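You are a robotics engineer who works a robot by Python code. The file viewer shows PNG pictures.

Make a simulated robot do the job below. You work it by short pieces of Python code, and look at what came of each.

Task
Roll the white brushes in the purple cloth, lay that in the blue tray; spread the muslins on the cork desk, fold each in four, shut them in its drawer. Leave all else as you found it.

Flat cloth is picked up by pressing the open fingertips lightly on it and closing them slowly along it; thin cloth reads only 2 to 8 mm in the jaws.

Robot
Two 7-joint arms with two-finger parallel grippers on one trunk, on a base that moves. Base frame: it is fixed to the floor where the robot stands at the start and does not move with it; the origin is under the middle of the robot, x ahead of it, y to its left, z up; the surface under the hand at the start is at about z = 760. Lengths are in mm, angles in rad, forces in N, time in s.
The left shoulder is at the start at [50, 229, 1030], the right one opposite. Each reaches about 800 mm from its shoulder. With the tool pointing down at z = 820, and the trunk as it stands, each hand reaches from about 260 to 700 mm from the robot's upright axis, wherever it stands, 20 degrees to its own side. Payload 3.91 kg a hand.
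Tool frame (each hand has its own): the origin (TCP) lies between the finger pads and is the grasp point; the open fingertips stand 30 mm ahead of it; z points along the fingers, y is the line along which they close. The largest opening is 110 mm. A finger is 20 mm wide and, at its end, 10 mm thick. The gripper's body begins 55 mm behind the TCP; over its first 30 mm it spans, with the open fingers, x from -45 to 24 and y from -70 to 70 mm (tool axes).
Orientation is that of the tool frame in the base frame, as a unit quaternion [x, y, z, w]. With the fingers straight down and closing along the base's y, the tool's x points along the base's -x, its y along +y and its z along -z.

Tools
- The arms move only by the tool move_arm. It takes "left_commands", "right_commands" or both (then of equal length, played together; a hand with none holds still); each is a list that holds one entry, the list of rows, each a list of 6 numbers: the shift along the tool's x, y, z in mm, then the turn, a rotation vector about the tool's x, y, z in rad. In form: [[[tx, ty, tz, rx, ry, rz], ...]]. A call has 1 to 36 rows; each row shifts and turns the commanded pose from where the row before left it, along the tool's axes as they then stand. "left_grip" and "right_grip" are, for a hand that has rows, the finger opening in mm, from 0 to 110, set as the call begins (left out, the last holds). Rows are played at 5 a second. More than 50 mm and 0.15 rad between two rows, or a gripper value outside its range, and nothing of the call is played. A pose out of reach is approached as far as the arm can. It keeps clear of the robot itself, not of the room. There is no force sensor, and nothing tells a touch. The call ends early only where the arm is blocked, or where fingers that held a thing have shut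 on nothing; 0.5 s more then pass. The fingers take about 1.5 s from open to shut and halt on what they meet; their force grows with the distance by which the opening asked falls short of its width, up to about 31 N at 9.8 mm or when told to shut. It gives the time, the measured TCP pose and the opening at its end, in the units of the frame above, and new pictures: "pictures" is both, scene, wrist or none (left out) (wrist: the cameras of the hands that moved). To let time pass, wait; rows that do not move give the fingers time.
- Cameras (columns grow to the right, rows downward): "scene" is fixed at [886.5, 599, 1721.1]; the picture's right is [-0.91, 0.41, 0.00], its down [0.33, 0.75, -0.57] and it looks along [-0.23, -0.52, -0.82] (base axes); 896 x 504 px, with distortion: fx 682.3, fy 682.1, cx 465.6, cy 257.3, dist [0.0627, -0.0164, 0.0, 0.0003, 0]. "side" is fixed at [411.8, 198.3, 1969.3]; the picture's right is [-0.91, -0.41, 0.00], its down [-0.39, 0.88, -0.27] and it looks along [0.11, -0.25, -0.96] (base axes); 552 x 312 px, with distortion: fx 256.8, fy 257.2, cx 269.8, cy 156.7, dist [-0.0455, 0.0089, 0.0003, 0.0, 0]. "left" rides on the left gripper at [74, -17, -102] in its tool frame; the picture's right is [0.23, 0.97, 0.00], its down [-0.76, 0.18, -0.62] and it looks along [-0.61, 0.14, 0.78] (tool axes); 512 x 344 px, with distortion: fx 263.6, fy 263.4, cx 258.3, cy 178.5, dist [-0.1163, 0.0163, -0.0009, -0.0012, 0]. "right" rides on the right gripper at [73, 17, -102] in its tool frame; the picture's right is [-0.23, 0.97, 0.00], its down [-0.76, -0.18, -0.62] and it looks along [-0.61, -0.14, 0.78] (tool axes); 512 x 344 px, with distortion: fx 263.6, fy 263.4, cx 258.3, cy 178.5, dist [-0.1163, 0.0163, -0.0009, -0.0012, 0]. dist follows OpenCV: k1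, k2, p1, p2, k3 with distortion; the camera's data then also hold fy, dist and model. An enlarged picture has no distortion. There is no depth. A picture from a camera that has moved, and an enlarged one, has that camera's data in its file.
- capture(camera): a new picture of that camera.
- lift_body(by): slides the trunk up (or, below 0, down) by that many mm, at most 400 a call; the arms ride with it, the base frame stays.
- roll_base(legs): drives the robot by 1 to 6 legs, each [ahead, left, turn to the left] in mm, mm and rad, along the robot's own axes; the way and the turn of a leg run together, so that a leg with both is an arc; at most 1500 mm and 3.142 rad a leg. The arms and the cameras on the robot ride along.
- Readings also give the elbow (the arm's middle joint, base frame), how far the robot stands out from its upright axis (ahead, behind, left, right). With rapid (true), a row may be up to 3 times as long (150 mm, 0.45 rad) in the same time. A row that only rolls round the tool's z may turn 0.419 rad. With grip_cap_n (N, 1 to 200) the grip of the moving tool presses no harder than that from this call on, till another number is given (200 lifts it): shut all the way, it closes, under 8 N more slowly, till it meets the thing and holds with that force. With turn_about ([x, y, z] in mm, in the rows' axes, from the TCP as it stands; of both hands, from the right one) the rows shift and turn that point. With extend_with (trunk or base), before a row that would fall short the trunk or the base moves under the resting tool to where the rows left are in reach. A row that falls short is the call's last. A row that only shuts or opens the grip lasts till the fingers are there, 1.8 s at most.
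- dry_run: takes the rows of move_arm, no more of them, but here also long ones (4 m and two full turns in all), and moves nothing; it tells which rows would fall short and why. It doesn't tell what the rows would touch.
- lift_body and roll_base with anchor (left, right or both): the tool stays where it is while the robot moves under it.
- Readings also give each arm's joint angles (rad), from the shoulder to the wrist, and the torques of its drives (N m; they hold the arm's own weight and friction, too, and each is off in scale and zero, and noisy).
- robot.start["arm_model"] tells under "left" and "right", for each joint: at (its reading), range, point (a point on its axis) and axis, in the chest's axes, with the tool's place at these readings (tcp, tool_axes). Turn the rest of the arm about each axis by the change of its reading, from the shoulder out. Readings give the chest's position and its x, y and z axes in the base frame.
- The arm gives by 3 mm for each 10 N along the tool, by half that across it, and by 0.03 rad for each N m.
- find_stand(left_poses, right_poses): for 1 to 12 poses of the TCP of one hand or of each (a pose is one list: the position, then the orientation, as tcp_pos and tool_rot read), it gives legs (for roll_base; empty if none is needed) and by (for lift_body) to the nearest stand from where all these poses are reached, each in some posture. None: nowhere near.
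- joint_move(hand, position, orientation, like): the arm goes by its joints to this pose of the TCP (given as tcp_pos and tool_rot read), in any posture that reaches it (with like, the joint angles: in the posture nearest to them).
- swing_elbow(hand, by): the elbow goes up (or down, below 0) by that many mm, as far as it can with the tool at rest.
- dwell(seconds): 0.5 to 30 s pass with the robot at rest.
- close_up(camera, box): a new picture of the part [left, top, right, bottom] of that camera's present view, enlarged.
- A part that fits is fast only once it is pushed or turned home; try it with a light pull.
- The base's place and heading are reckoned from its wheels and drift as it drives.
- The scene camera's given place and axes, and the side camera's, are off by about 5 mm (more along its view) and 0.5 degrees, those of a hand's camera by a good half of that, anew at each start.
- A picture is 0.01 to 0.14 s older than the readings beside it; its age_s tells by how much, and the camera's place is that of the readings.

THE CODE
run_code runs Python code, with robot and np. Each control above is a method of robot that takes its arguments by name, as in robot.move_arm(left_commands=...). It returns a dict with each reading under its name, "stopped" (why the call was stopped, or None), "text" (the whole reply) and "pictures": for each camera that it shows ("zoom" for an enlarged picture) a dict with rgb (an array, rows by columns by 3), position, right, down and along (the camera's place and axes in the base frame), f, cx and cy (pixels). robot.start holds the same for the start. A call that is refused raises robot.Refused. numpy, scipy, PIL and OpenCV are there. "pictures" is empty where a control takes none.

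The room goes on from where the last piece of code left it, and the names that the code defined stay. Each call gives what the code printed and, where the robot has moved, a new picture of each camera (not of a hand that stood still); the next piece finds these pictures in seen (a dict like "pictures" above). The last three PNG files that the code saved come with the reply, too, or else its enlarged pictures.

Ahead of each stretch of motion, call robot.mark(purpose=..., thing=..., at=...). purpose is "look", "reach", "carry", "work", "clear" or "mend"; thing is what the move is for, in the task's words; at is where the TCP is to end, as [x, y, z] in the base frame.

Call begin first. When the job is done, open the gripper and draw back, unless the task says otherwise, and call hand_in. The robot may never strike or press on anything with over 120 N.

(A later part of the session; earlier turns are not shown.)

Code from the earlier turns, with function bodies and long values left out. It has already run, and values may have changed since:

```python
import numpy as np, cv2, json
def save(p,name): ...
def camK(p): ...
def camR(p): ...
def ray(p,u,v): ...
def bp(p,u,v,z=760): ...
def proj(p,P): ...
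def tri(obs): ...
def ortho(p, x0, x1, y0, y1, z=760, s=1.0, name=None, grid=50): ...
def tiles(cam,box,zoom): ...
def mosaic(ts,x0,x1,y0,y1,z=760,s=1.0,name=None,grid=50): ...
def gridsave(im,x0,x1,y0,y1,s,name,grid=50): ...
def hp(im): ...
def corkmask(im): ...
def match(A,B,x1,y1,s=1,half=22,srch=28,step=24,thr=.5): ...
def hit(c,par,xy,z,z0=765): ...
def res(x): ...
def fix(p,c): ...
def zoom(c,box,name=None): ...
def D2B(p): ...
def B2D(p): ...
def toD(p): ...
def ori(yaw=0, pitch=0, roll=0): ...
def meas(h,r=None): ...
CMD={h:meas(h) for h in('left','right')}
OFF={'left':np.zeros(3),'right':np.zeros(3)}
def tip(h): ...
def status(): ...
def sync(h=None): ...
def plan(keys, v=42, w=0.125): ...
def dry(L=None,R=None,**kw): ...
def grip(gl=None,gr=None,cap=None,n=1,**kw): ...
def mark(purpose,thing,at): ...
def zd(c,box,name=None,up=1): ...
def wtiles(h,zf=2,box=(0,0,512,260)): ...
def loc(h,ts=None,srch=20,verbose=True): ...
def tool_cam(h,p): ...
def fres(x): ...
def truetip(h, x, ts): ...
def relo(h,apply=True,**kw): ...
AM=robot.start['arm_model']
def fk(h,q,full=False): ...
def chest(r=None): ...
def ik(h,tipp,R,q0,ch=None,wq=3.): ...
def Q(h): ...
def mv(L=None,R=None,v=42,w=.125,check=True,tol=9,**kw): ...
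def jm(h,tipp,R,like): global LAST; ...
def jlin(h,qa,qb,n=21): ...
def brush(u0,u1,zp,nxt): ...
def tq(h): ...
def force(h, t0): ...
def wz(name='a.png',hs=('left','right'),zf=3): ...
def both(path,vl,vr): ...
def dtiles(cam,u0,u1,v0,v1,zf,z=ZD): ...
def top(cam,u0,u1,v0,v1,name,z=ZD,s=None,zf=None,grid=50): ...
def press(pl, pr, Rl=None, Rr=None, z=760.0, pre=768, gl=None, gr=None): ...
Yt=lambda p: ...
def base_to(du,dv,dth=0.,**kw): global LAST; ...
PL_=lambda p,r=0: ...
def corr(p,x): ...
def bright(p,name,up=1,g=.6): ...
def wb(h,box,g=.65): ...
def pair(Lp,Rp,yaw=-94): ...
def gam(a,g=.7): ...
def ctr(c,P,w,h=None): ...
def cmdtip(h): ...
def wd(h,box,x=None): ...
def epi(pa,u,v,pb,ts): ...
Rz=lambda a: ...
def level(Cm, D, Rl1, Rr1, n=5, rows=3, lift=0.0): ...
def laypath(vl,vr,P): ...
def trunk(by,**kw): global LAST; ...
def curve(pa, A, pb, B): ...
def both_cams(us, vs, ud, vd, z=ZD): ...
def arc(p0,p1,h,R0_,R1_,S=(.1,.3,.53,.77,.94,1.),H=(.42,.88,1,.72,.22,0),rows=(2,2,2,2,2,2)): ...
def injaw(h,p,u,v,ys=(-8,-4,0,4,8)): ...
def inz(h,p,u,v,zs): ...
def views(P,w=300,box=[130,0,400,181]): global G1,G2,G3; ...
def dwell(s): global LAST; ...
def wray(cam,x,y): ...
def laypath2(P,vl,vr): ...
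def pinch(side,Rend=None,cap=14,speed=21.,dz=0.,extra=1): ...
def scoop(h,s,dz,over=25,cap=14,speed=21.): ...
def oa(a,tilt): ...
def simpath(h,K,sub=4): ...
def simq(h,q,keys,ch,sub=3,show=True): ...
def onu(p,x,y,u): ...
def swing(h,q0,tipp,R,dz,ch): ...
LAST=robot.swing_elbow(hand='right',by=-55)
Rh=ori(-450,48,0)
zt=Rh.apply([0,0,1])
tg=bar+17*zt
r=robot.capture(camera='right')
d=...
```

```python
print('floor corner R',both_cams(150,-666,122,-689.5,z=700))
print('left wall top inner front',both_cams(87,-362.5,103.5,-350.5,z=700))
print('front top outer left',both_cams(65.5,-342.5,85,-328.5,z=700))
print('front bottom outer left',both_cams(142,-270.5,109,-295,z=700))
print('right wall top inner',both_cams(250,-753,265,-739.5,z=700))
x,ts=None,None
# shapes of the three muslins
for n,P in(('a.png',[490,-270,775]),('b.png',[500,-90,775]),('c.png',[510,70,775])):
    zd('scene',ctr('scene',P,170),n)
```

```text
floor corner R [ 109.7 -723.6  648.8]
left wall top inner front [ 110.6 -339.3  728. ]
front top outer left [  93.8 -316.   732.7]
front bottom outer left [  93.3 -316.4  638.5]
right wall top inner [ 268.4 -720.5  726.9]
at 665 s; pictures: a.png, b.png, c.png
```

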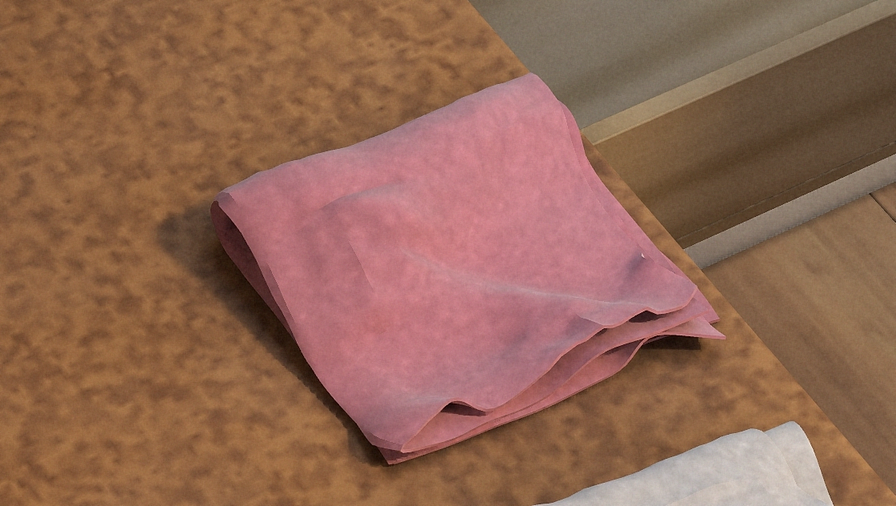

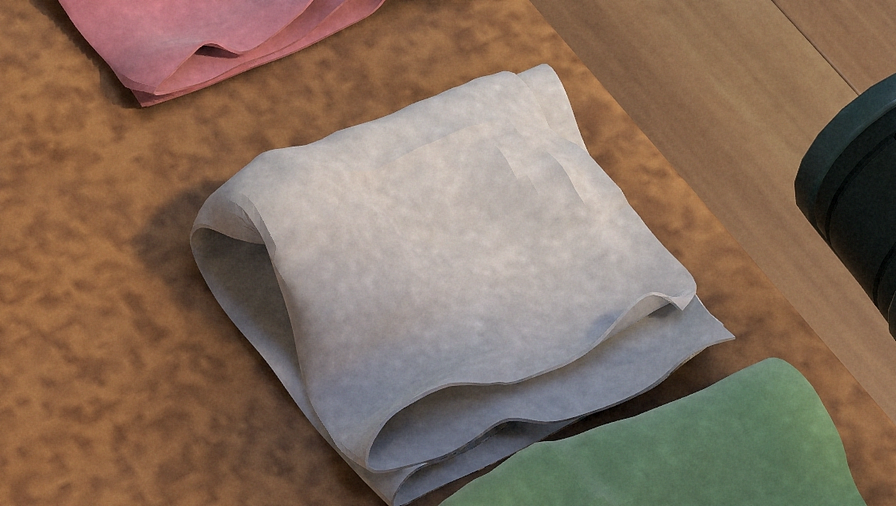

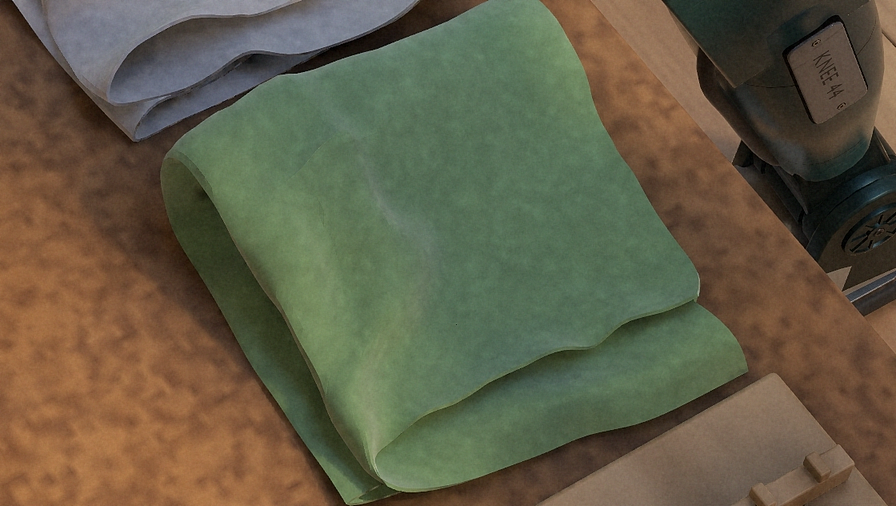

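```python
c1,Rc0=chest()
th=tg+[-326,0,0]
Rv=ori(-360,0,0)
def S(K,q=None):
    q=Q('right') if q is None else q
    return simq('right',q,[(np.array(k[0],float),k[1],c1) for k in K],Rc0,sub=4)
K=[(cmdtip('right'),Rh),(th-38*zt,Rh),((70,-524,780),ori(-450,32,0)),((300,-450,815),ori(-405,10,0)),((484,-325,815),Rv),((484,-325,762),Rv),((484,-315,895),Rv),
 ((338,-375,870),Rv),((338,-385,770),ori(-360,0,5)),((338,-500,662),ori(-360,0,22)),((338,-520,800),ori(-360,0,10)),
 ((498,-145,830),Rv),((498,-145,762),Rv),((498,-140,905),Rv),((400,-480,905),ori(-410,0,0)),((360,-640,800),ori(-450,5,0)),((235,-640,662),ori(-450,22,0)),((235,-620,800),ori(-450,15,0)),
 ((400,-300,850),ori(-380,0,0)),((510,15,830),Rv),((510,15,762),Rv),((510,15,905),Rv),((350,-250,900),Rv),((190,-385,860),Rv),((190,-385,770),ori(-360,0,5)),((190,-510,662),ori(-360,0,22))]
q=S(K)
print(AM['right']['range'])
```

```text
right [  41. -524.  694.] [  32.  -48. 1201.] [-0.91 -0.02  1.    1.45  1.85 -1.06 -0.29] 0.0 [-161. -283. 1003.]
right [  70. -524.  780.] [  32.  -48. 1201.] [-1.13  0.01  0.99  1.99  1.44 -1.    0.41] 0.0 [-198. -291. 1059.]
right [ 300. -450.  815.] [  32.  -48. 1201.] [-0.55  0.7   0.39  2.21  0.77 -1.57  0.91] 0.0 [ -32. -480.  992.]
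right [ 484. -325.  815.] [  32.  -48. 1201.] [ 0.47  0.54 -0.43  1.64  0.68 -1.84  0.4 ] 0.0 [ 212. -433.  968.]
right [ 484. -325.  762.] [  32.  -48. 1201.] [ 0.42  0.52 -0.46  1.52  0.63 -1.7   0.36] 0.0 [ 203. -425.  958.]
right [ 484. -315.  895.] [  32.  -48. 1201.] [ 0.63  0.62 -0.5   1.75  0.86 -1.99  0.54] 0.0 [ 241. -453. 1003.]
right [ 338. -375.  870.] [  32.  -48. 1201.] [-0.02  0.96 -0.12  2.23  1.   -1.83  0.59] 0.0 [  90. -531. 1021.]
right [ 338. -385.  770.] [  32.  -48. 1201.] [-0.16  0.89 -0.17  1.99  0.9  -1.53  0.4 ] 0.0 [  61. -516. 1002.]
right [ 338. -500.  662.] [  32.  -48. 1201.] [-0.06  0.8  -0.07  1.18  1.25 -1.33 -0.39] 0.0 [  81. -500.  984.]
right [ 338. -520.  800.] [  32.  -48. 1201.] [-0.32  1.05  0.19  1.7   1.23 -1.48 -0.01] 0.0 [  44. -547. 1050.]
right [ 498. -145.  830.] [  32.  -48. 1201.] [ 0.64  0.18 -0.68  1.53  0.54 -1.91  0.68] 0.0 [ 272. -326.  963.]
right [ 498. -145.  762.] [  32.  -48. 1201.] [ 0.57  0.18 -0.72  1.39  0.5  -1.72  0.64] 0.0 [ 257. -323.  951.]
right [ 498. -140.  905.] [  32.  -48. 1201.] [ 0.86  0.28 -0.83  1.61  0.84 -1.99  0.89] 0.0 [ 314. -353. 1013.]
right [ 400. -480.  905.] [  32.  -48. 1201.] [ 0.17  1.11 -0.1   1.87  1.16 -1.78  1.17] 0.0 [ 117. -555. 1068.]
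right [ 360. -640.  800.] [  32.  -48. 1201.] [-0.18  1.01  0.26  1.41  1.05 -1.44  1.28] 0.0 [  63. -543. 1040.]
right [ 235. -640.  662.] [  32.  -48. 1201.] [-0.59  0.62  0.56  1.32  1.16 -0.91  0.75] 0.0 [ -48. -464.  986.]
right [ 235. -620.  800.] [  32.  -48. 1201.] [-0.84  0.71  0.82  1.8   1.12 -1.27  1.13] 0.0 [ -84. -489. 1040.]
right [ 400. -300.  850.] [  32.  -48. 1201.] [ 0.32  0.69 -0.45  2.04  0.82 -1.93  1.01] 0.0 [ 169. -470.  975.]
right [510.  15. 830.] [  32.  -48. 1201.] [ 0.85 -0.17 -0.92  1.08  0.57 -1.75  0.88] 0.0 [ 315. -214. 1011.]
right [510.  15. 762.] [  32.  -48. 1201.] [ 0.8  -0.2  -0.96  0.9   0.53 -1.56  0.83] 0.0 [ 304. -205. 1000.]
right [510.  15. 905.] [  32.  -48. 1201.] [ 0.94 -0.18 -0.86  1.19  0.62 -1.93  0.92] 0.0 [ 331. -212. 1033.]
right [ 350. -250.  900.] [  32.  -48. 1201.] [ 0.59  0.84 -0.79  2.29  1.08 -1.9   1.09] 0.0 [ 206. -502. 1029.]
right [ 190. -385.  860.] [  32.  -48. 1201.] [ 0.25  1.82 -1.1   2.49  1.03 -0.88  0.91] 25.2 [  67. -582. 1262.]
right [ 190. -385.  770.] [  32.  -48. 1201.] [ 0.17  1.62 -1.25  2.33  0.76 -0.76  1.01] 0.0 [  79. -588. 1200.]
right [ 190. -510.  662.] [  32.  -48. 1201.] [ 0.    1.44 -1.18  1.47  2.3  -0.53 -0.72] 0.1 [  80. -582. 1141.]
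[[-1.15192, 2.96706], [-0.40143, 2.56563], [-2.56563, 2.56563], [0.03491, 2.51327], [-2.86234, 2.86234], [-2.00713, 2.00713], [-3.00197, 3.00197]]
at 665 s; pictures: none, as the robot has not moved
```

```python
K=[(cmdtip('right'),Rh),(th-38*zt,Rh),((80,-524,785),ori(-450,32,0)),((300,-450,815),ori(-405,10,0)),((484,-325,815),Rv),((484,-325,762),Rv),((484,-315,890),ori(-360,8,0)),
 ((338,-375,870),ori(-360,0,8)),((338,-385,770),ori(-360,0,14)),((338,-500,662),ori(-360,0,22)),((338,-520,800),ori(-360,0,10)),
 ((498,-145,830),Rv),((498,-145,762),Rv),((498,-140,900),ori(-360,8,0)),((400,-480,900),ori(-410,5,0)),((360,-640,800),ori(-450,10,0)),((235,-640,662),ori(-450,22,0)),((235,-620,800),ori(-450,15,0)),
 ((400,-300,850),ori(-380,0,0)),((510,15,830),Rv),((510,15,762),Rv),((510,15,900),ori(-360,5,0)),((400,-250,900),ori(-360,5,5)),((280,-400,860),ori(-360,0,20)),((190,-400,815),ori(-360,0,22)),((190,-400,765),ori(-360,0,22)),((190,-510,662),ori(-360,0,22)),
 ((190,-540,790),ori(-370,0,15)),((70,-524,785),ori(-450,32,0)),(th-38*zt,Rh),(th,Rh),(tg,Rh)]
q=S(K)
```

```text
right [  41. -524.  694.] [  32.  -48. 1201.] [-0.91 -0.02  1.    1.45  1.85 -1.06 -0.29] 0.0 [-161. -283. 1003.]
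right [  80. -524.  785.] [  32.  -48. 1201.] [-1.13  0.02  0.99  2.01  1.43 -1.    0.45] 0.0 [-198. -296. 1059.]
right [ 300. -450.  815.] [  32.  -48. 1201.] [-0.56  0.71  0.39  2.21  0.78 -1.55  0.93] 0.0 [ -32. -484.  996.]
right [ 484. -325.  815.] [  32.  -48. 1201.] [ 0.47  0.55 -0.44  1.64  0.69 -1.83  0.4 ] 0.0 [ 213. -434.  969.]
right [ 484. -325.  762.] [  32.  -48. 1201.] [ 0.42  0.52 -0.47  1.52  0.64 -1.69  0.36] 0.0 [ 204. -427.  959.]
right [ 484. -315.  890.] [  32.  -48. 1201.] [ 0.49  0.58 -0.37  1.87  0.71 -1.93  0.49] 0.0 [ 215. -445.  977.]
right [ 338. -375.  870.] [  32.  -48. 1201.] [-0.09  0.77  0.11  2.18  1.   -1.93  0.4 ] 0.0 [  73. -494.  978.]
right [ 338. -385.  770.] [  32.  -48. 1201.] [-0.21  0.69  0.08  1.92  0.94 -1.64  0.17] 0.0 [  43. -475.  963.]
right [ 338. -500.  662.] [  32.  -48. 1201.] [-0.05  0.69  0.11  1.18  1.09 -1.43 -0.44] 0.0 [  81. -477.  962.]
right [ 338. -520.  800.] [  32.  -48. 1201.] [-0.24  0.86  0.3   1.7   1.07 -1.66 -0.09] 0.0 [  45. -516. 1005.]
right [ 498. -145.  830.] [  32.  -48. 1201.] [ 0.58  0.11 -0.58  1.53  0.42 -1.95  0.6 ] 0.0 [ 262. -305.  952.]
right [ 498. -145.  762.] [  32.  -48. 1201.] [ 0.52  0.11 -0.61  1.39  0.38 -1.76  0.56] 0.0 [ 246. -304.  941.]
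right [ 498. -140.  900.] [  32.  -48. 1201.] [ 0.72  0.25 -0.73  1.74  0.6  -1.99  0.82] 0.0 [ 288. -344.  982.]
right [ 400. -480.  900.] [  32.  -48. 1201.] [ 0.07  0.87  0.16  1.93  0.93 -1.91  1.03] 0.0 [ 107. -517. 1005.]
right [ 360. -640.  800.] [  32.  -48. 1201.] [-0.12  0.76  0.52  1.46  0.8  -1.57  1.11] 0.0 [  66. -499.  983.]
right [ 235. -640.  662.] [  32.  -48. 1201.] [-0.44  0.45  0.76  1.32  0.96 -1.09  0.62] 0.0 [ -28. -424.  948.]
right [ 235. -620.  800.] [  32.  -48. 1201.] [-0.59  0.54  0.89  1.8   0.94 -1.5   0.99] 0.0 [ -59. -448.  980.]
right [ 400. -300.  850.] [  32.  -48. 1201.] [ 0.28  0.62 -0.37  2.04  0.74 -1.99  0.95] 0.0 [ 165. -453.  959.]
right [510.  15. 830.] [  32.  -48. 1201.] [ 0.84 -0.18 -0.9   1.08  0.54 -1.76  0.87] 0.0 [ 313. -212. 1009.]
right [510.  15. 762.] [  32.  -48. 1201.] [ 0.79 -0.2  -0.93  0.9   0.51 -1.56  0.82] 0.0 [ 302. -203.  998.]
right [510.  15. 900.] [  32.  -48. 1201.] [ 0.89 -0.16 -0.87  1.28  0.54 -1.9   0.94] 0.0 [ 323. -218. 1019.]
right [ 400. -250.  900.] [  32.  -48. 1201.] [ 0.46  0.71 -0.55  2.18  0.95 -1.91  0.87] 0.0 [ 197. -475.  992.]
right [ 280. -400.  860.] [  32.  -48. 1201.] [-0.55  0.87  0.46  2.17  1.32 -1.66  0.22] 0.0 [ -12. -519. 1027.]
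right [ 190. -400.  815.] [  32.  -48. 1201.] [-0.89  0.63  0.62  2.23  1.23 -1.56 -0.03] 0.0 [-105. -465. 1035.]
right [ 190. -400.  765.] [  32.  -48. 1201.] [-0.84  0.6   0.48  2.11  1.15 -1.47 -0.1 ] 0.0 [-100. -458. 1021.]
right [ 190. -510.  662.] [  32.  -48. 1201.] [-0.61  0.67  0.39  1.47  1.21 -1.34 -0.54] 0.0 [ -46. -474.  995.]
right [ 190. -540.  790.] [  32.  -48. 1201.] [-0.83  0.72  0.74  1.85  1.23 -1.56 -0.17] 0.0 [ -82. -490. 1040.]
right [  70. -524.  785.] [  32.  -48. 1201.] [-0.94 -0.1   1.16  2.    1.33 -1.24  0.37] 0.0 [-168. -260. 1012.]
right [  41. -524.  694.] [  32.  -48. 1201.] [-0.75 -0.1   1.22  1.45  1.64 -1.24 -0.25] 0.0 [-129. -260.  970.]
right [  70. -524.  668.] [  32.  -48. 1201.] [-0.69 -0.08  1.18  1.4   1.59 -1.18 -0.26] 0.0 [-113. -267.  956.]
right [ 396. -524.  668.] [  32.  -48. 1201.] [-0.13  0.05  0.83  1.42  0.93 -0.92  0.35] 0.0 [  51. -307.  893.]
at 665 s; pictures: none, as the robot has not moved
```

```python
mark('clear','drawer handle',th-38*zt)
mv(R=[(th,Rh,3),(th-38*zt,Rh,2)],gr=34,tol=12)
mark('reach','pink muslin',[486,-320,762])
mv(R=[((80,-524,785),ori(-450,32,0)),((300,-450,815),ori(-405,10,0)),((486,-320,815),Rv)],gr=50)
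status()
x,ts=relo('right',apply=False)
p=wd('right',[106,40,406,240]);bright(p,'a.png',1,.85)
top('side',380,620,-420,-160,'b.png',z=778)
```

```text
right 5 rows tip [  42.35 -523.86  692.03] err [ 0.87  0.08 -1.63] w 33.7
right 17 rows tip [ 486.58 -320.15  814.6 ] err [ 0.65 -0.04 -0.4 ] w 49.8
left tip [343.55 194.16 949.09] meas-cmd [-0.12 -0.19  0.2 ] rot err mrad [0. 0. 0.] w 14.9 elb [ 219.  458. 1241.]
   q [1.97, 1.18, -2.15, 2.42, 1.51, -1.32, 1.23] tq [7.14, -2.15, 5.0, 0.28, 0.08, -0.01, -0.03]
right tip [ 486.58 -320.15  814.6 ] meas-cmd [ 0.65 -0.04 -0.4 ] rot err mrad [-3.88  2.22  2.66] w 49.8 elb [ 217. -433.  970.]
   q [0.49, 0.55, -0.46, 1.62, 0.69, -1.83, 0.41] tq [12.57, 4.44, 6.54, 6.89, 0.13, 0.23, -0.26]
t 670.7 stopped None chest [  31.77  -48.01 1200.  ]
right n 339 cam shift [-1.47  4.96  0.7 ] rot mrad [ 1.05 -8.35 -0.4 ] med 0.08 tip shift [-0.37  5.07  1.3 ]
right true tip [ 492.2  -320.95  814.29] off [1.63 5.21 2.69] was [-4.  6.  3.] rot [ 0.91 -8.85 -0.25]
at 671 s; pictures: scene, right, side, a.png, b.png
```

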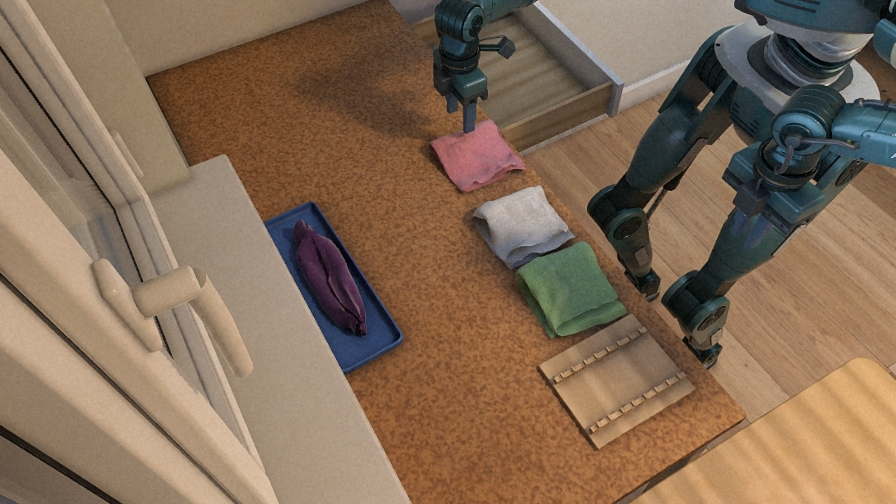

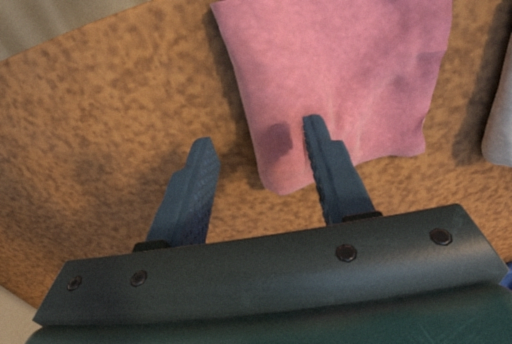

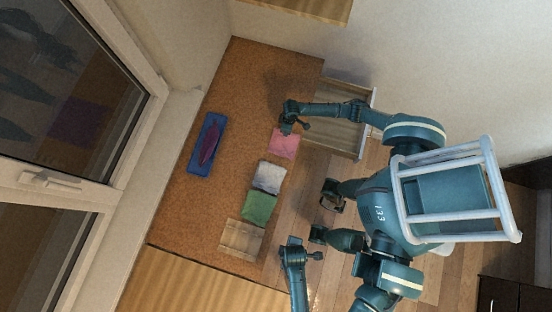

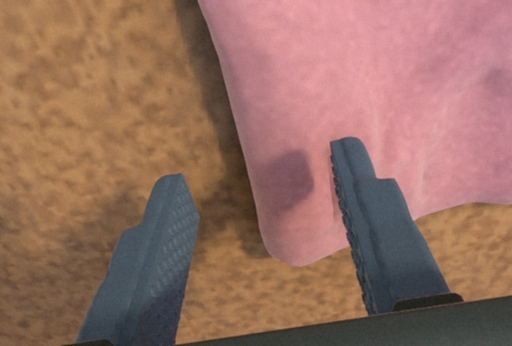

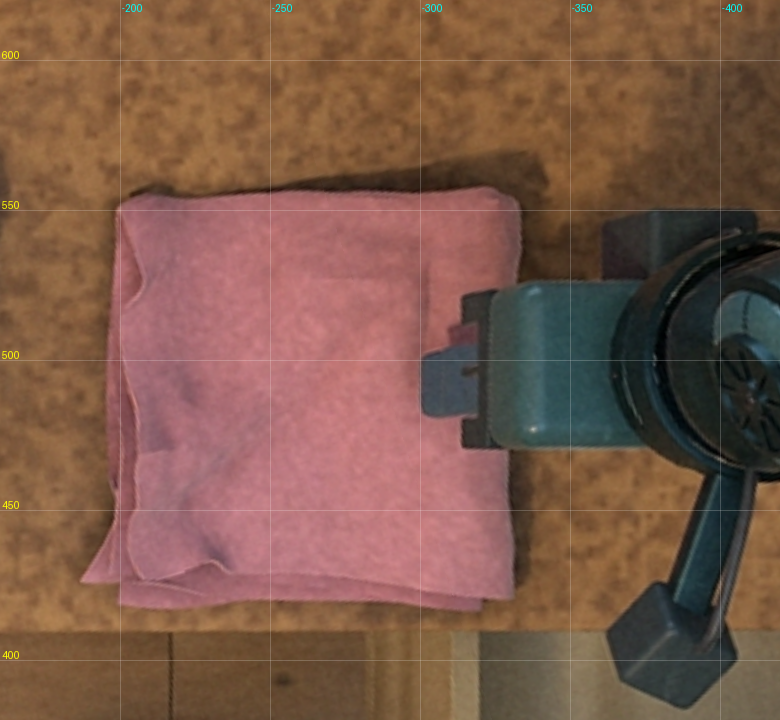

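```python
OFF['right']=np.array([1.6,5.2,2.7])
tc=[corr(t,x) for t in ts]
mosaic(tc,400,600,-400,-180,z=775,s=4,name='a.png',grid=25)
pc=corr(toD(robot.capture(camera='right')['pictures']['right']),x)
print(pc['position'],tip('right'),cmdtip('right'))
```

```text
[ 415.6  -303.44  945.5 ] [ 492.18 -320.95  814.3 ] [ 491.6 -320.8  814.7]
at 671 s; pictures: a.png
```

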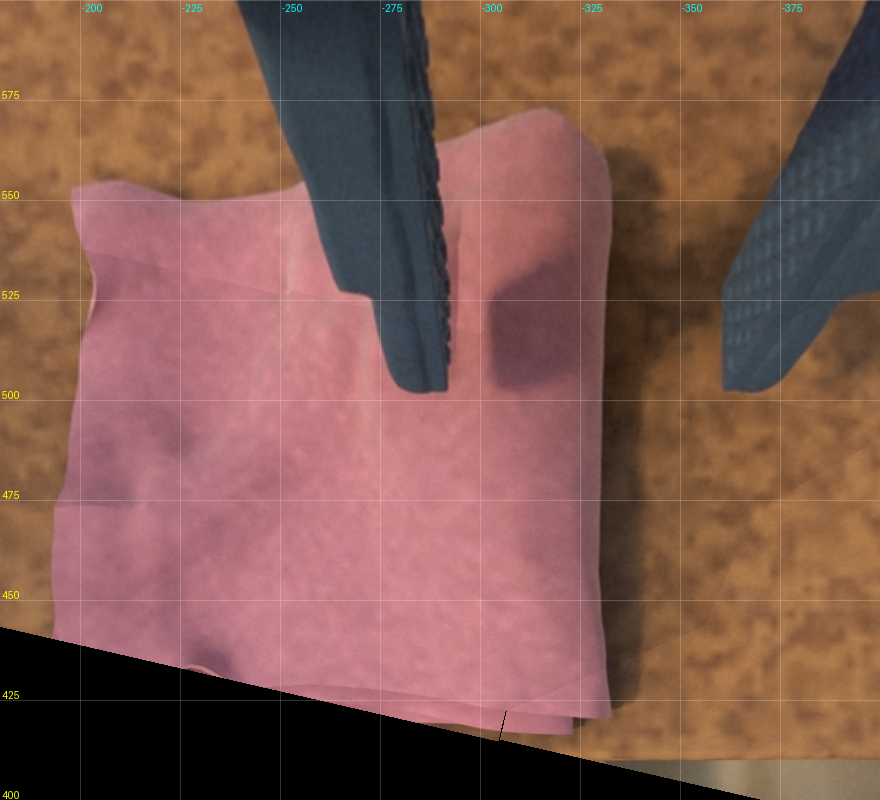

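```python
Rp=ori(-360,0,6)
mark('reach','pink muslin',[488,-323,765])
mv(R=[((488,-323,775),Rp,3),((488,-323,765),Rp,2)])
print((meas('right')[0]-CMD['right'][0]))
p=wd('right',[106,40,406,240]);bright(p,'a.png',2,.85)
```

```text
right 5 rows tip [ 488.65 -323.5   764.46] err [ 0.47 -0.41 -0.54] w 49.8
[ 0.47 -0.41 -0.54]
at 672 s; pictures: scene, right, side, a.png
```

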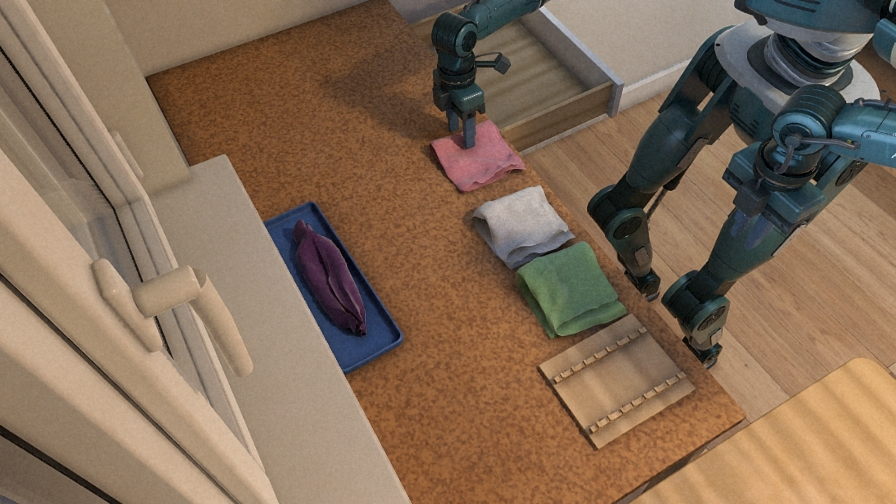

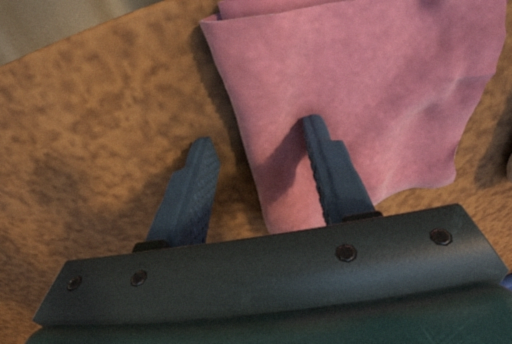

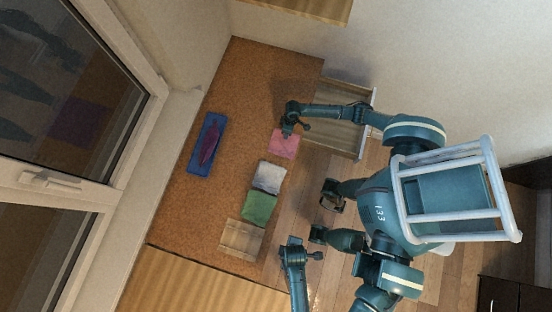

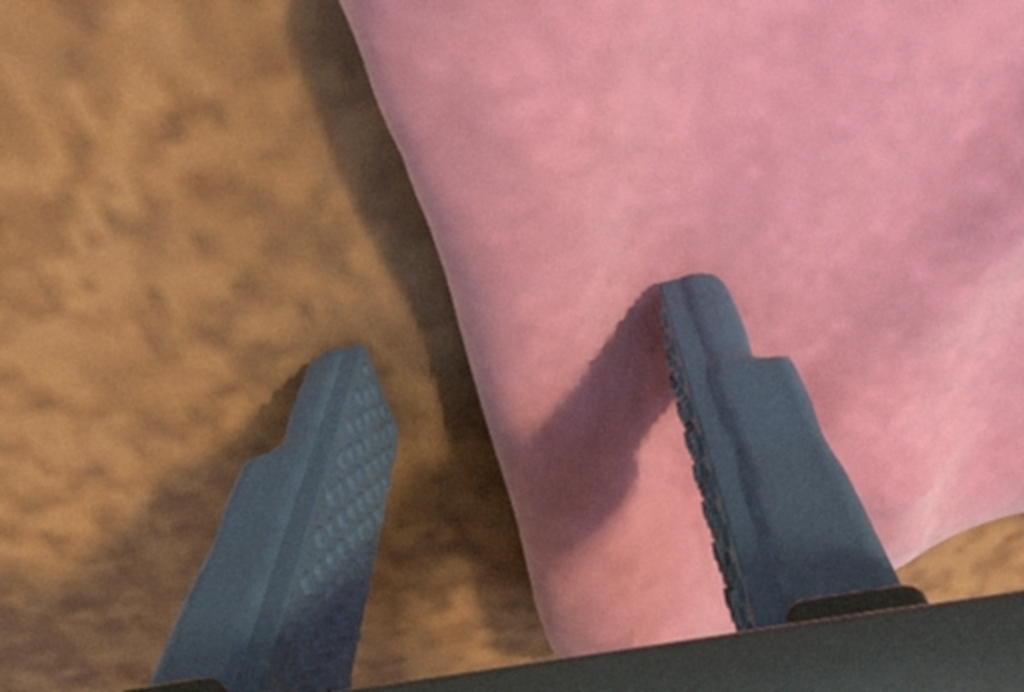

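```python
z=765
for i in range(3):
    z-=2;mv(R=[((488,-323,z),Rp,1)])
    if (meas('right')[0]-CMD['right'][0])[2]>0.3:break
mark('work','pink muslin',[488,-300,z])
scoop('right',+1,-2.5)
p=wd('right',[106,40,406,240]);bright(p,'a.png',2,.85)
zd('scene',ctr('scene',[490,-270,785],170),'b.png')
```

```text
right 1 rows tip [ 488.71 -323.56  764.35] err [ 0.47 -0.41  1.36] w 49.5
right 13 rows tip [ 488.65 -299.7   763.55] err [ 0.47 -0.18  0.58] w 9.6
at 675 s; pictures: scene, right, side, a.png, b.png
```

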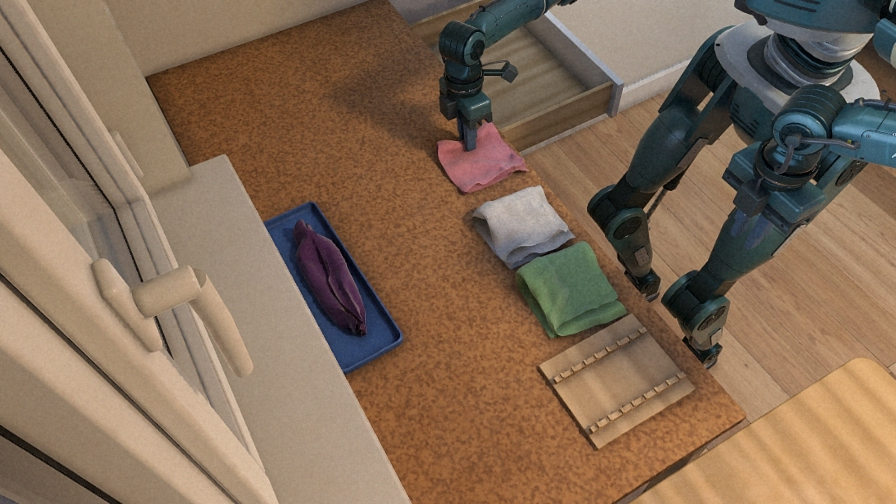

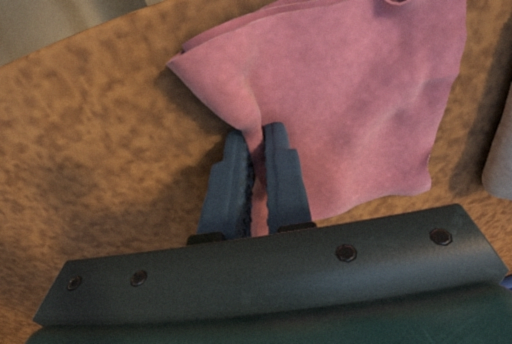

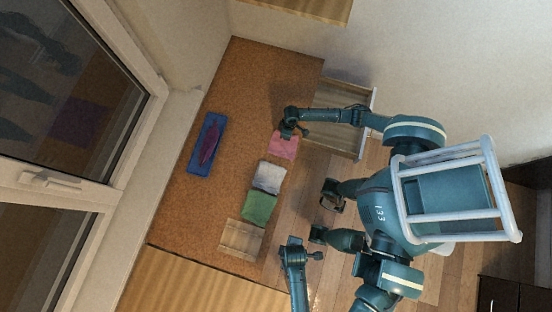

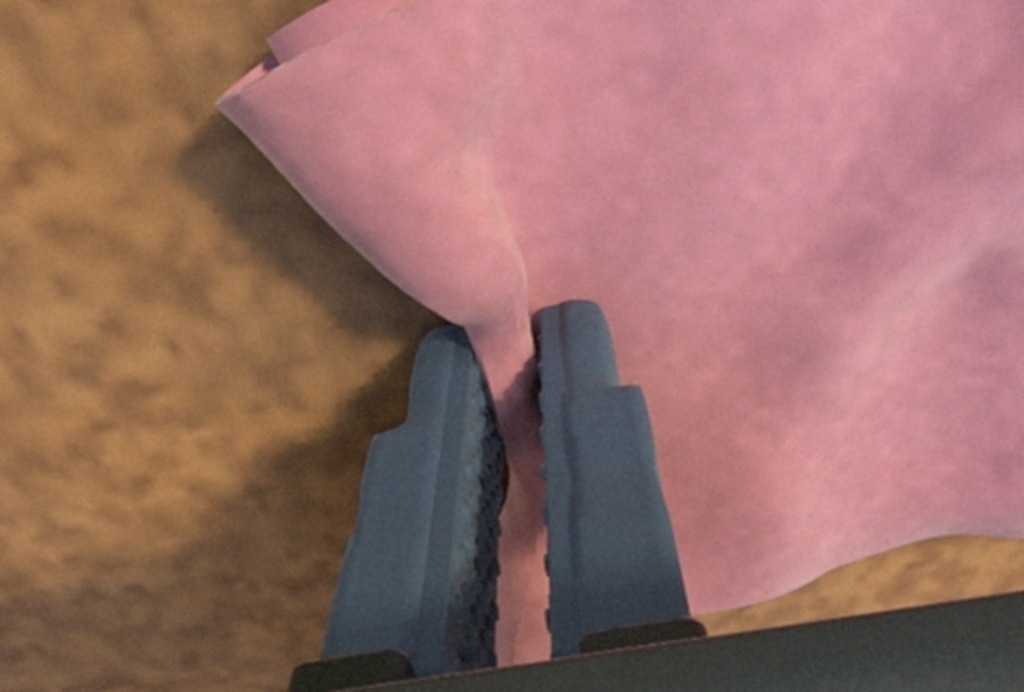

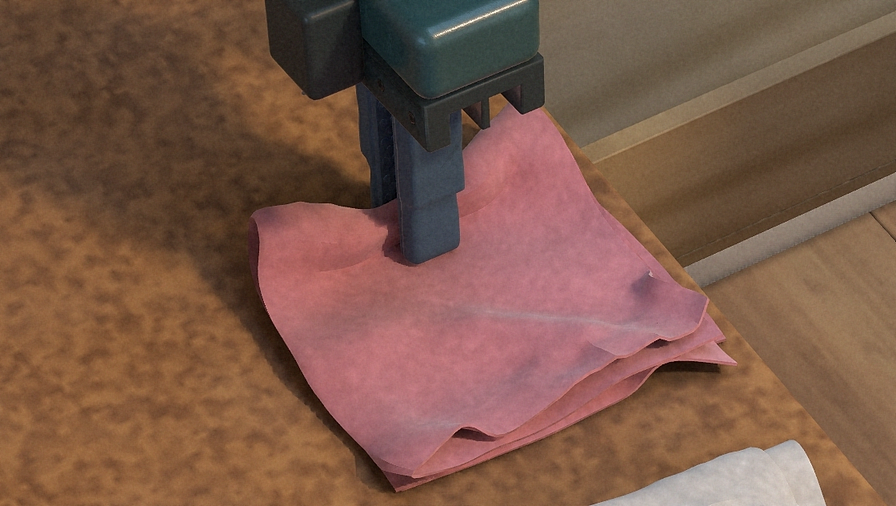

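```python
mark('carry','pink muslin',[338,-500,662])
mv(R=[((488,-298,800),ori(-360,2,6),3),((486,-298,895),ori(-360,7,6),5)])
status()
zd('scene',ctr('scene',[490,-290,830],220),'b.png')
p=robot.capture(camera='right')['pictures']['right'];bright(p,'a.png',2,.85)
```

```text
right 8 rows tip [ 485.9  -297.94  895.  ] err [-0.23  0.05 -0.01] w 3.6
left tip [343.69 194.45 948.99] meas-cmd [0.01 0.1  0.1 ] rot err mrad [0. 0. 0.] w 14.9 elb [ 219.  458. 1241.]
   q [1.97, 1.18, -2.15, 2.42, 1.51, -1.32, 1.23] tq [7.61, -2.24, 5.1, 0.49, 0.13, -0.1, -0.02]
right tip [ 485.9  -297.94  895.  ] meas-cmd [-0.23  0.05 -0.01] rot err mrad [ 0.6  -4.23 -0.79] w 3.6 elb [ 216. -467.  997.]
   q [0.54, 0.68, -0.46, 1.88, 0.91, -1.83, 0.6] tq [12.39, 4.18, 7.25, 5.35, 0.09, 0.41, -0.32]
t 677.2 stopped None chest [  31.89  -47.82 1199.9 ]
at 679 s; pictures: scene, right, side, b.png, a.png
```

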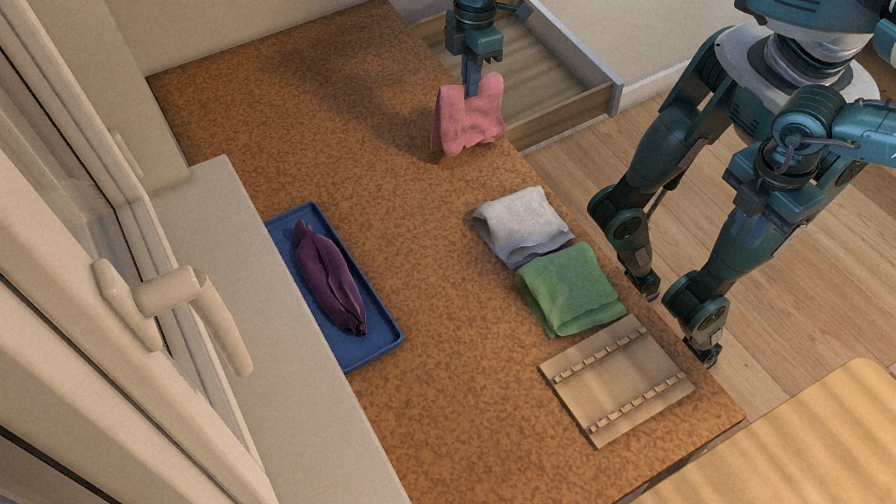

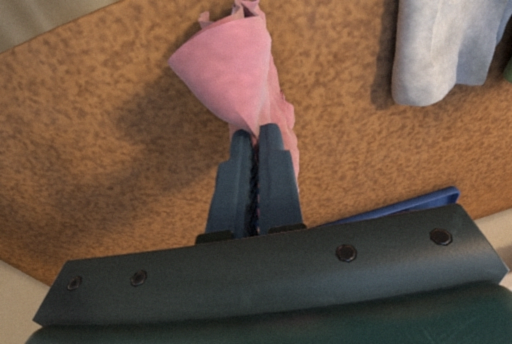

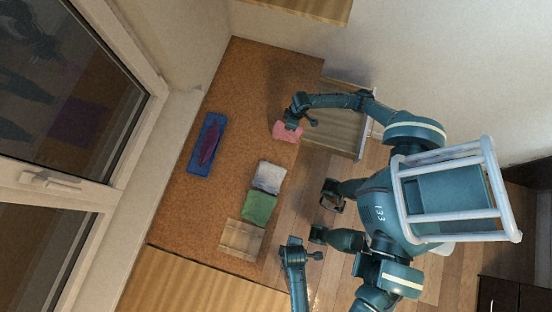

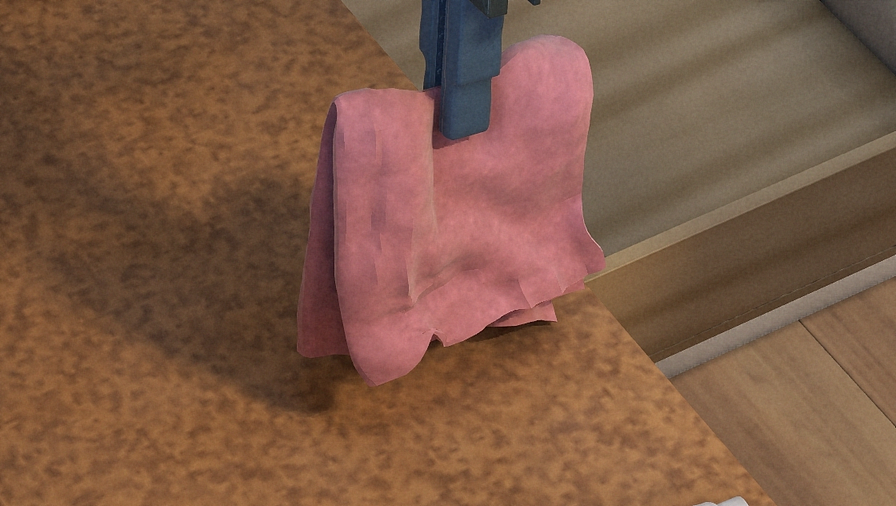

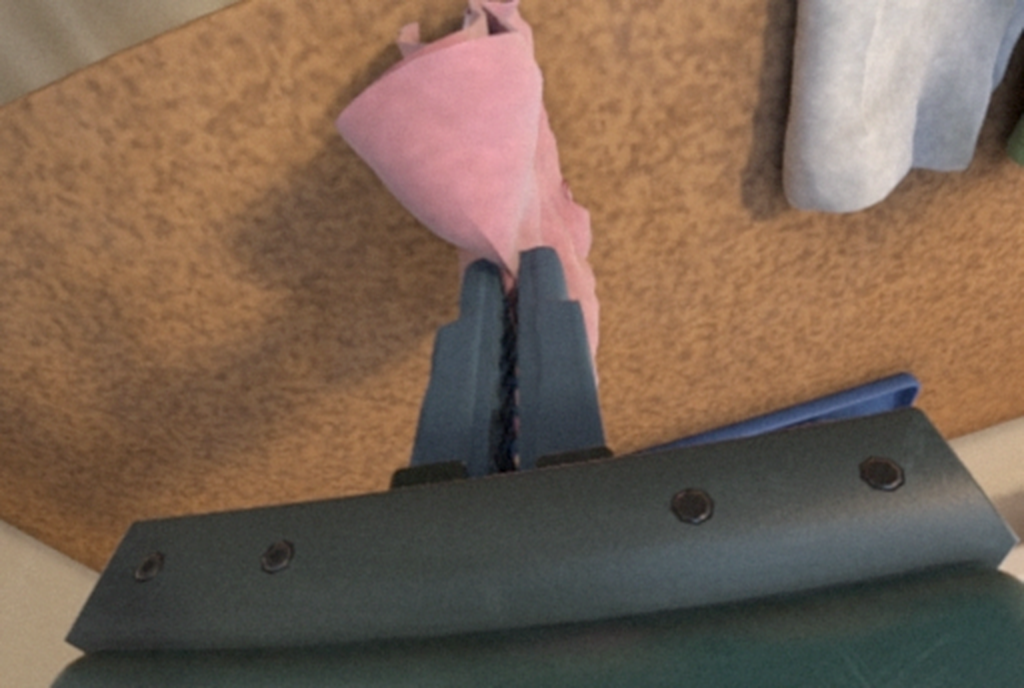

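```python
zd('side',ctr('side',[486,-298,840],70),'a.png')
pl=robot.capture(camera='left')['pictures']['left'];print(proj(toD(pl),[486,-298,840]))
p=wd('right',[150,0,350,134]);bright(p,'b.png',2,.85)
```

```text
[[-10000. -10000.]]
at 679 s; pictures: a.png, b.png
```

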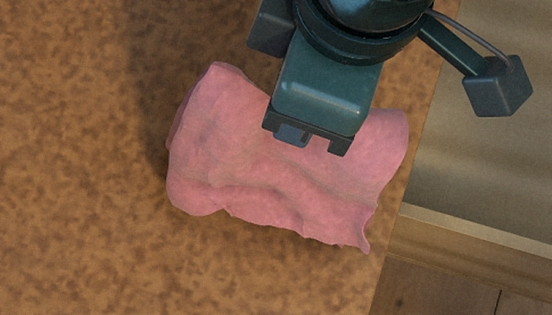

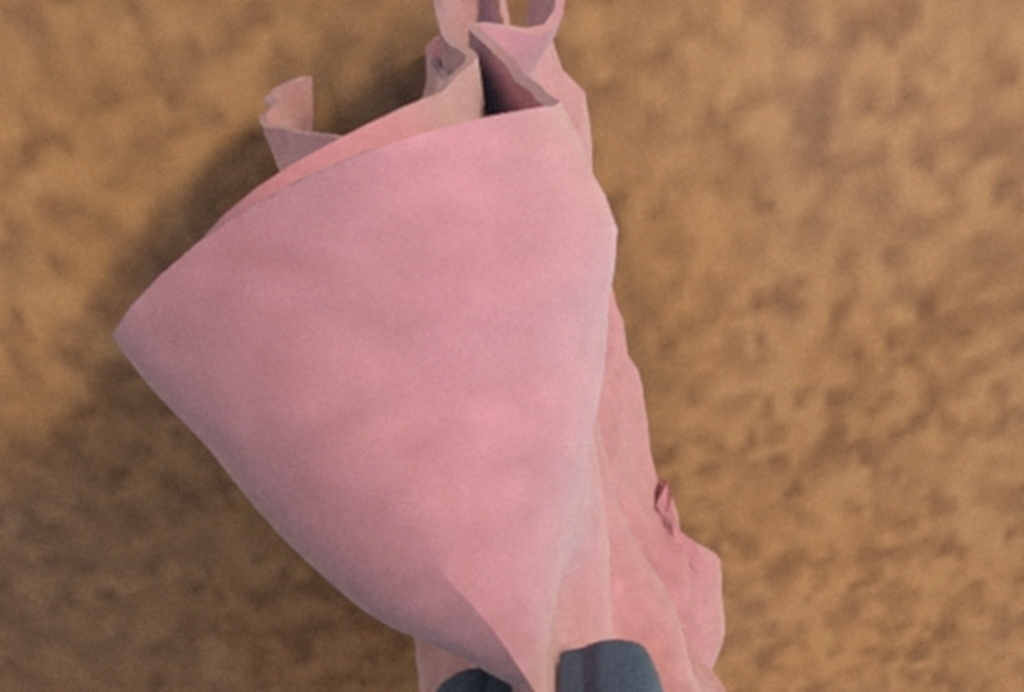

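```python
mv(R=[((345,-355,893),ori(-360,2,8),5),((335,-382,800),ori(-360,0,12),4),((335,-392,770),ori(-360,0,14),2),((335,-432,750),ori(-360,0,18),3),((335,-517,664),ori(-360,0,24),6)])
status()
zd('scene',ctr('scene',[335,-470,680],220),'b.png')
top('side',200,450,-650,-300,'a.png',z=660)
```

```text
right 20 rows tip [ 336.35 -517.39  663.6 ] err [ 1.21 -0.41 -0.41] w 3.6
left tip [343.68 194.39 949.19] meas-cmd [0.01 0.1  0.3 ] rot err mrad [-2.    0.11  0.  ] w 14.9 elb [ 219.  458. 1242.]
   q [1.97, 1.18, -2.15, 2.42, 1.51, -1.32, 1.23] tq [7.07, -3.14, 4.74, 0.34, 0.03, -0.01, 0.02]
right tip [ 336.35 -517.39  663.6 ] meas-cmd [ 1.21 -0.41 -0.41] rot err mrad [ 0.72 -6.15  1.92] w 3.6 elb [  87. -523. 1011.]
   q [-0.03, 0.93, -0.25, 1.11, 1.49, -1.23, -0.46] tq [6.41, 10.58, 6.36, 3.93, 0.22, 0.08, -0.22]
t 683.2 stopped None chest [  31.88  -47.92 1200.3 ]
at 683 s; pictures: scene, right, side, b.png, a.png
```

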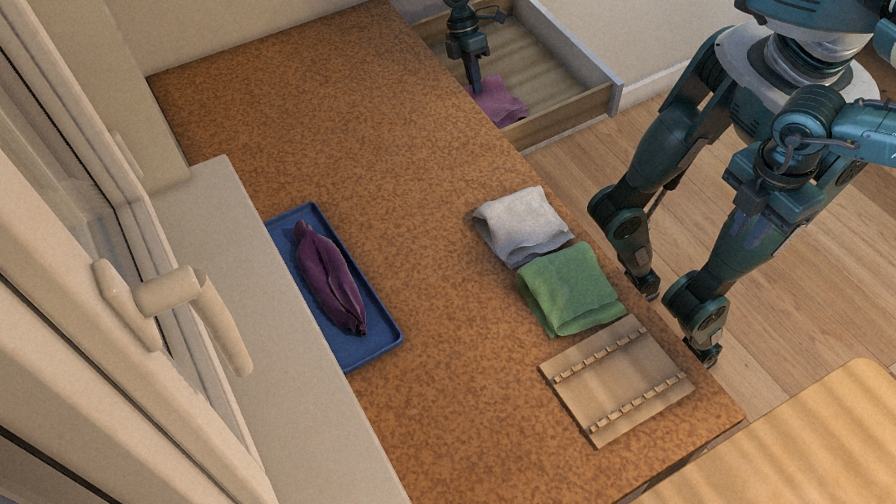

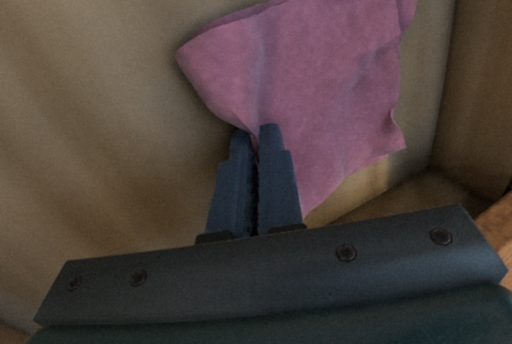

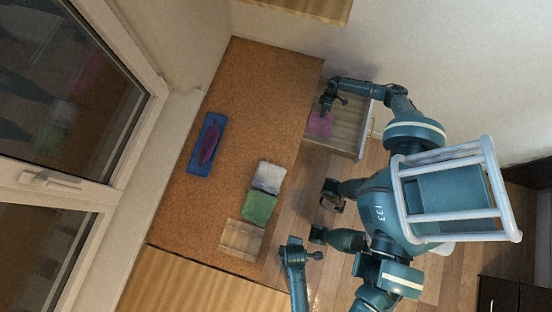

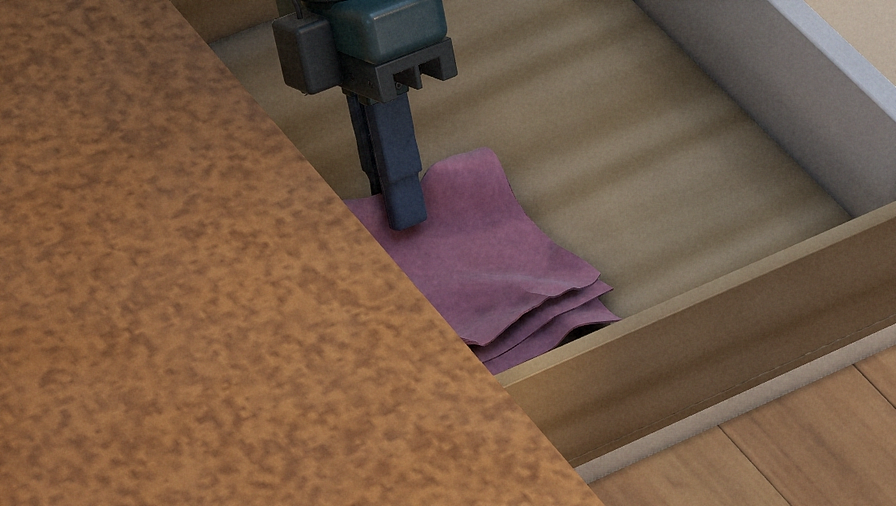

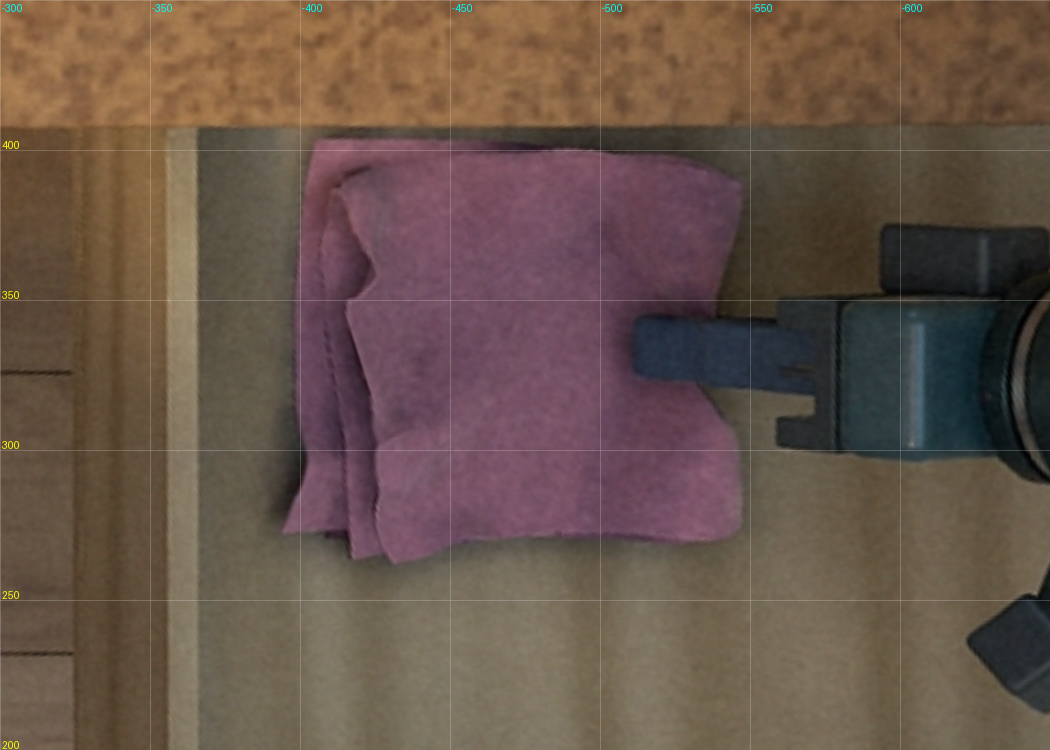

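```python
mark('clear','pink muslin',[335,-530,790])
mv(R=[((335,-516,667),None,4)],gr=34,cap=200)
zd('scene',ctr('scene',[335,-470,680],150),'b.png')
top('side',230,430,-600,-350,'a.png',z=660,s=4,grid=25)
```

```text
right 4 rows tip [ 335.63 -515.97  666.77] err [ 0.47  0.08 -0.21] w 33.7
at 685 s; pictures: scene, right, side, b.png, a.png
```

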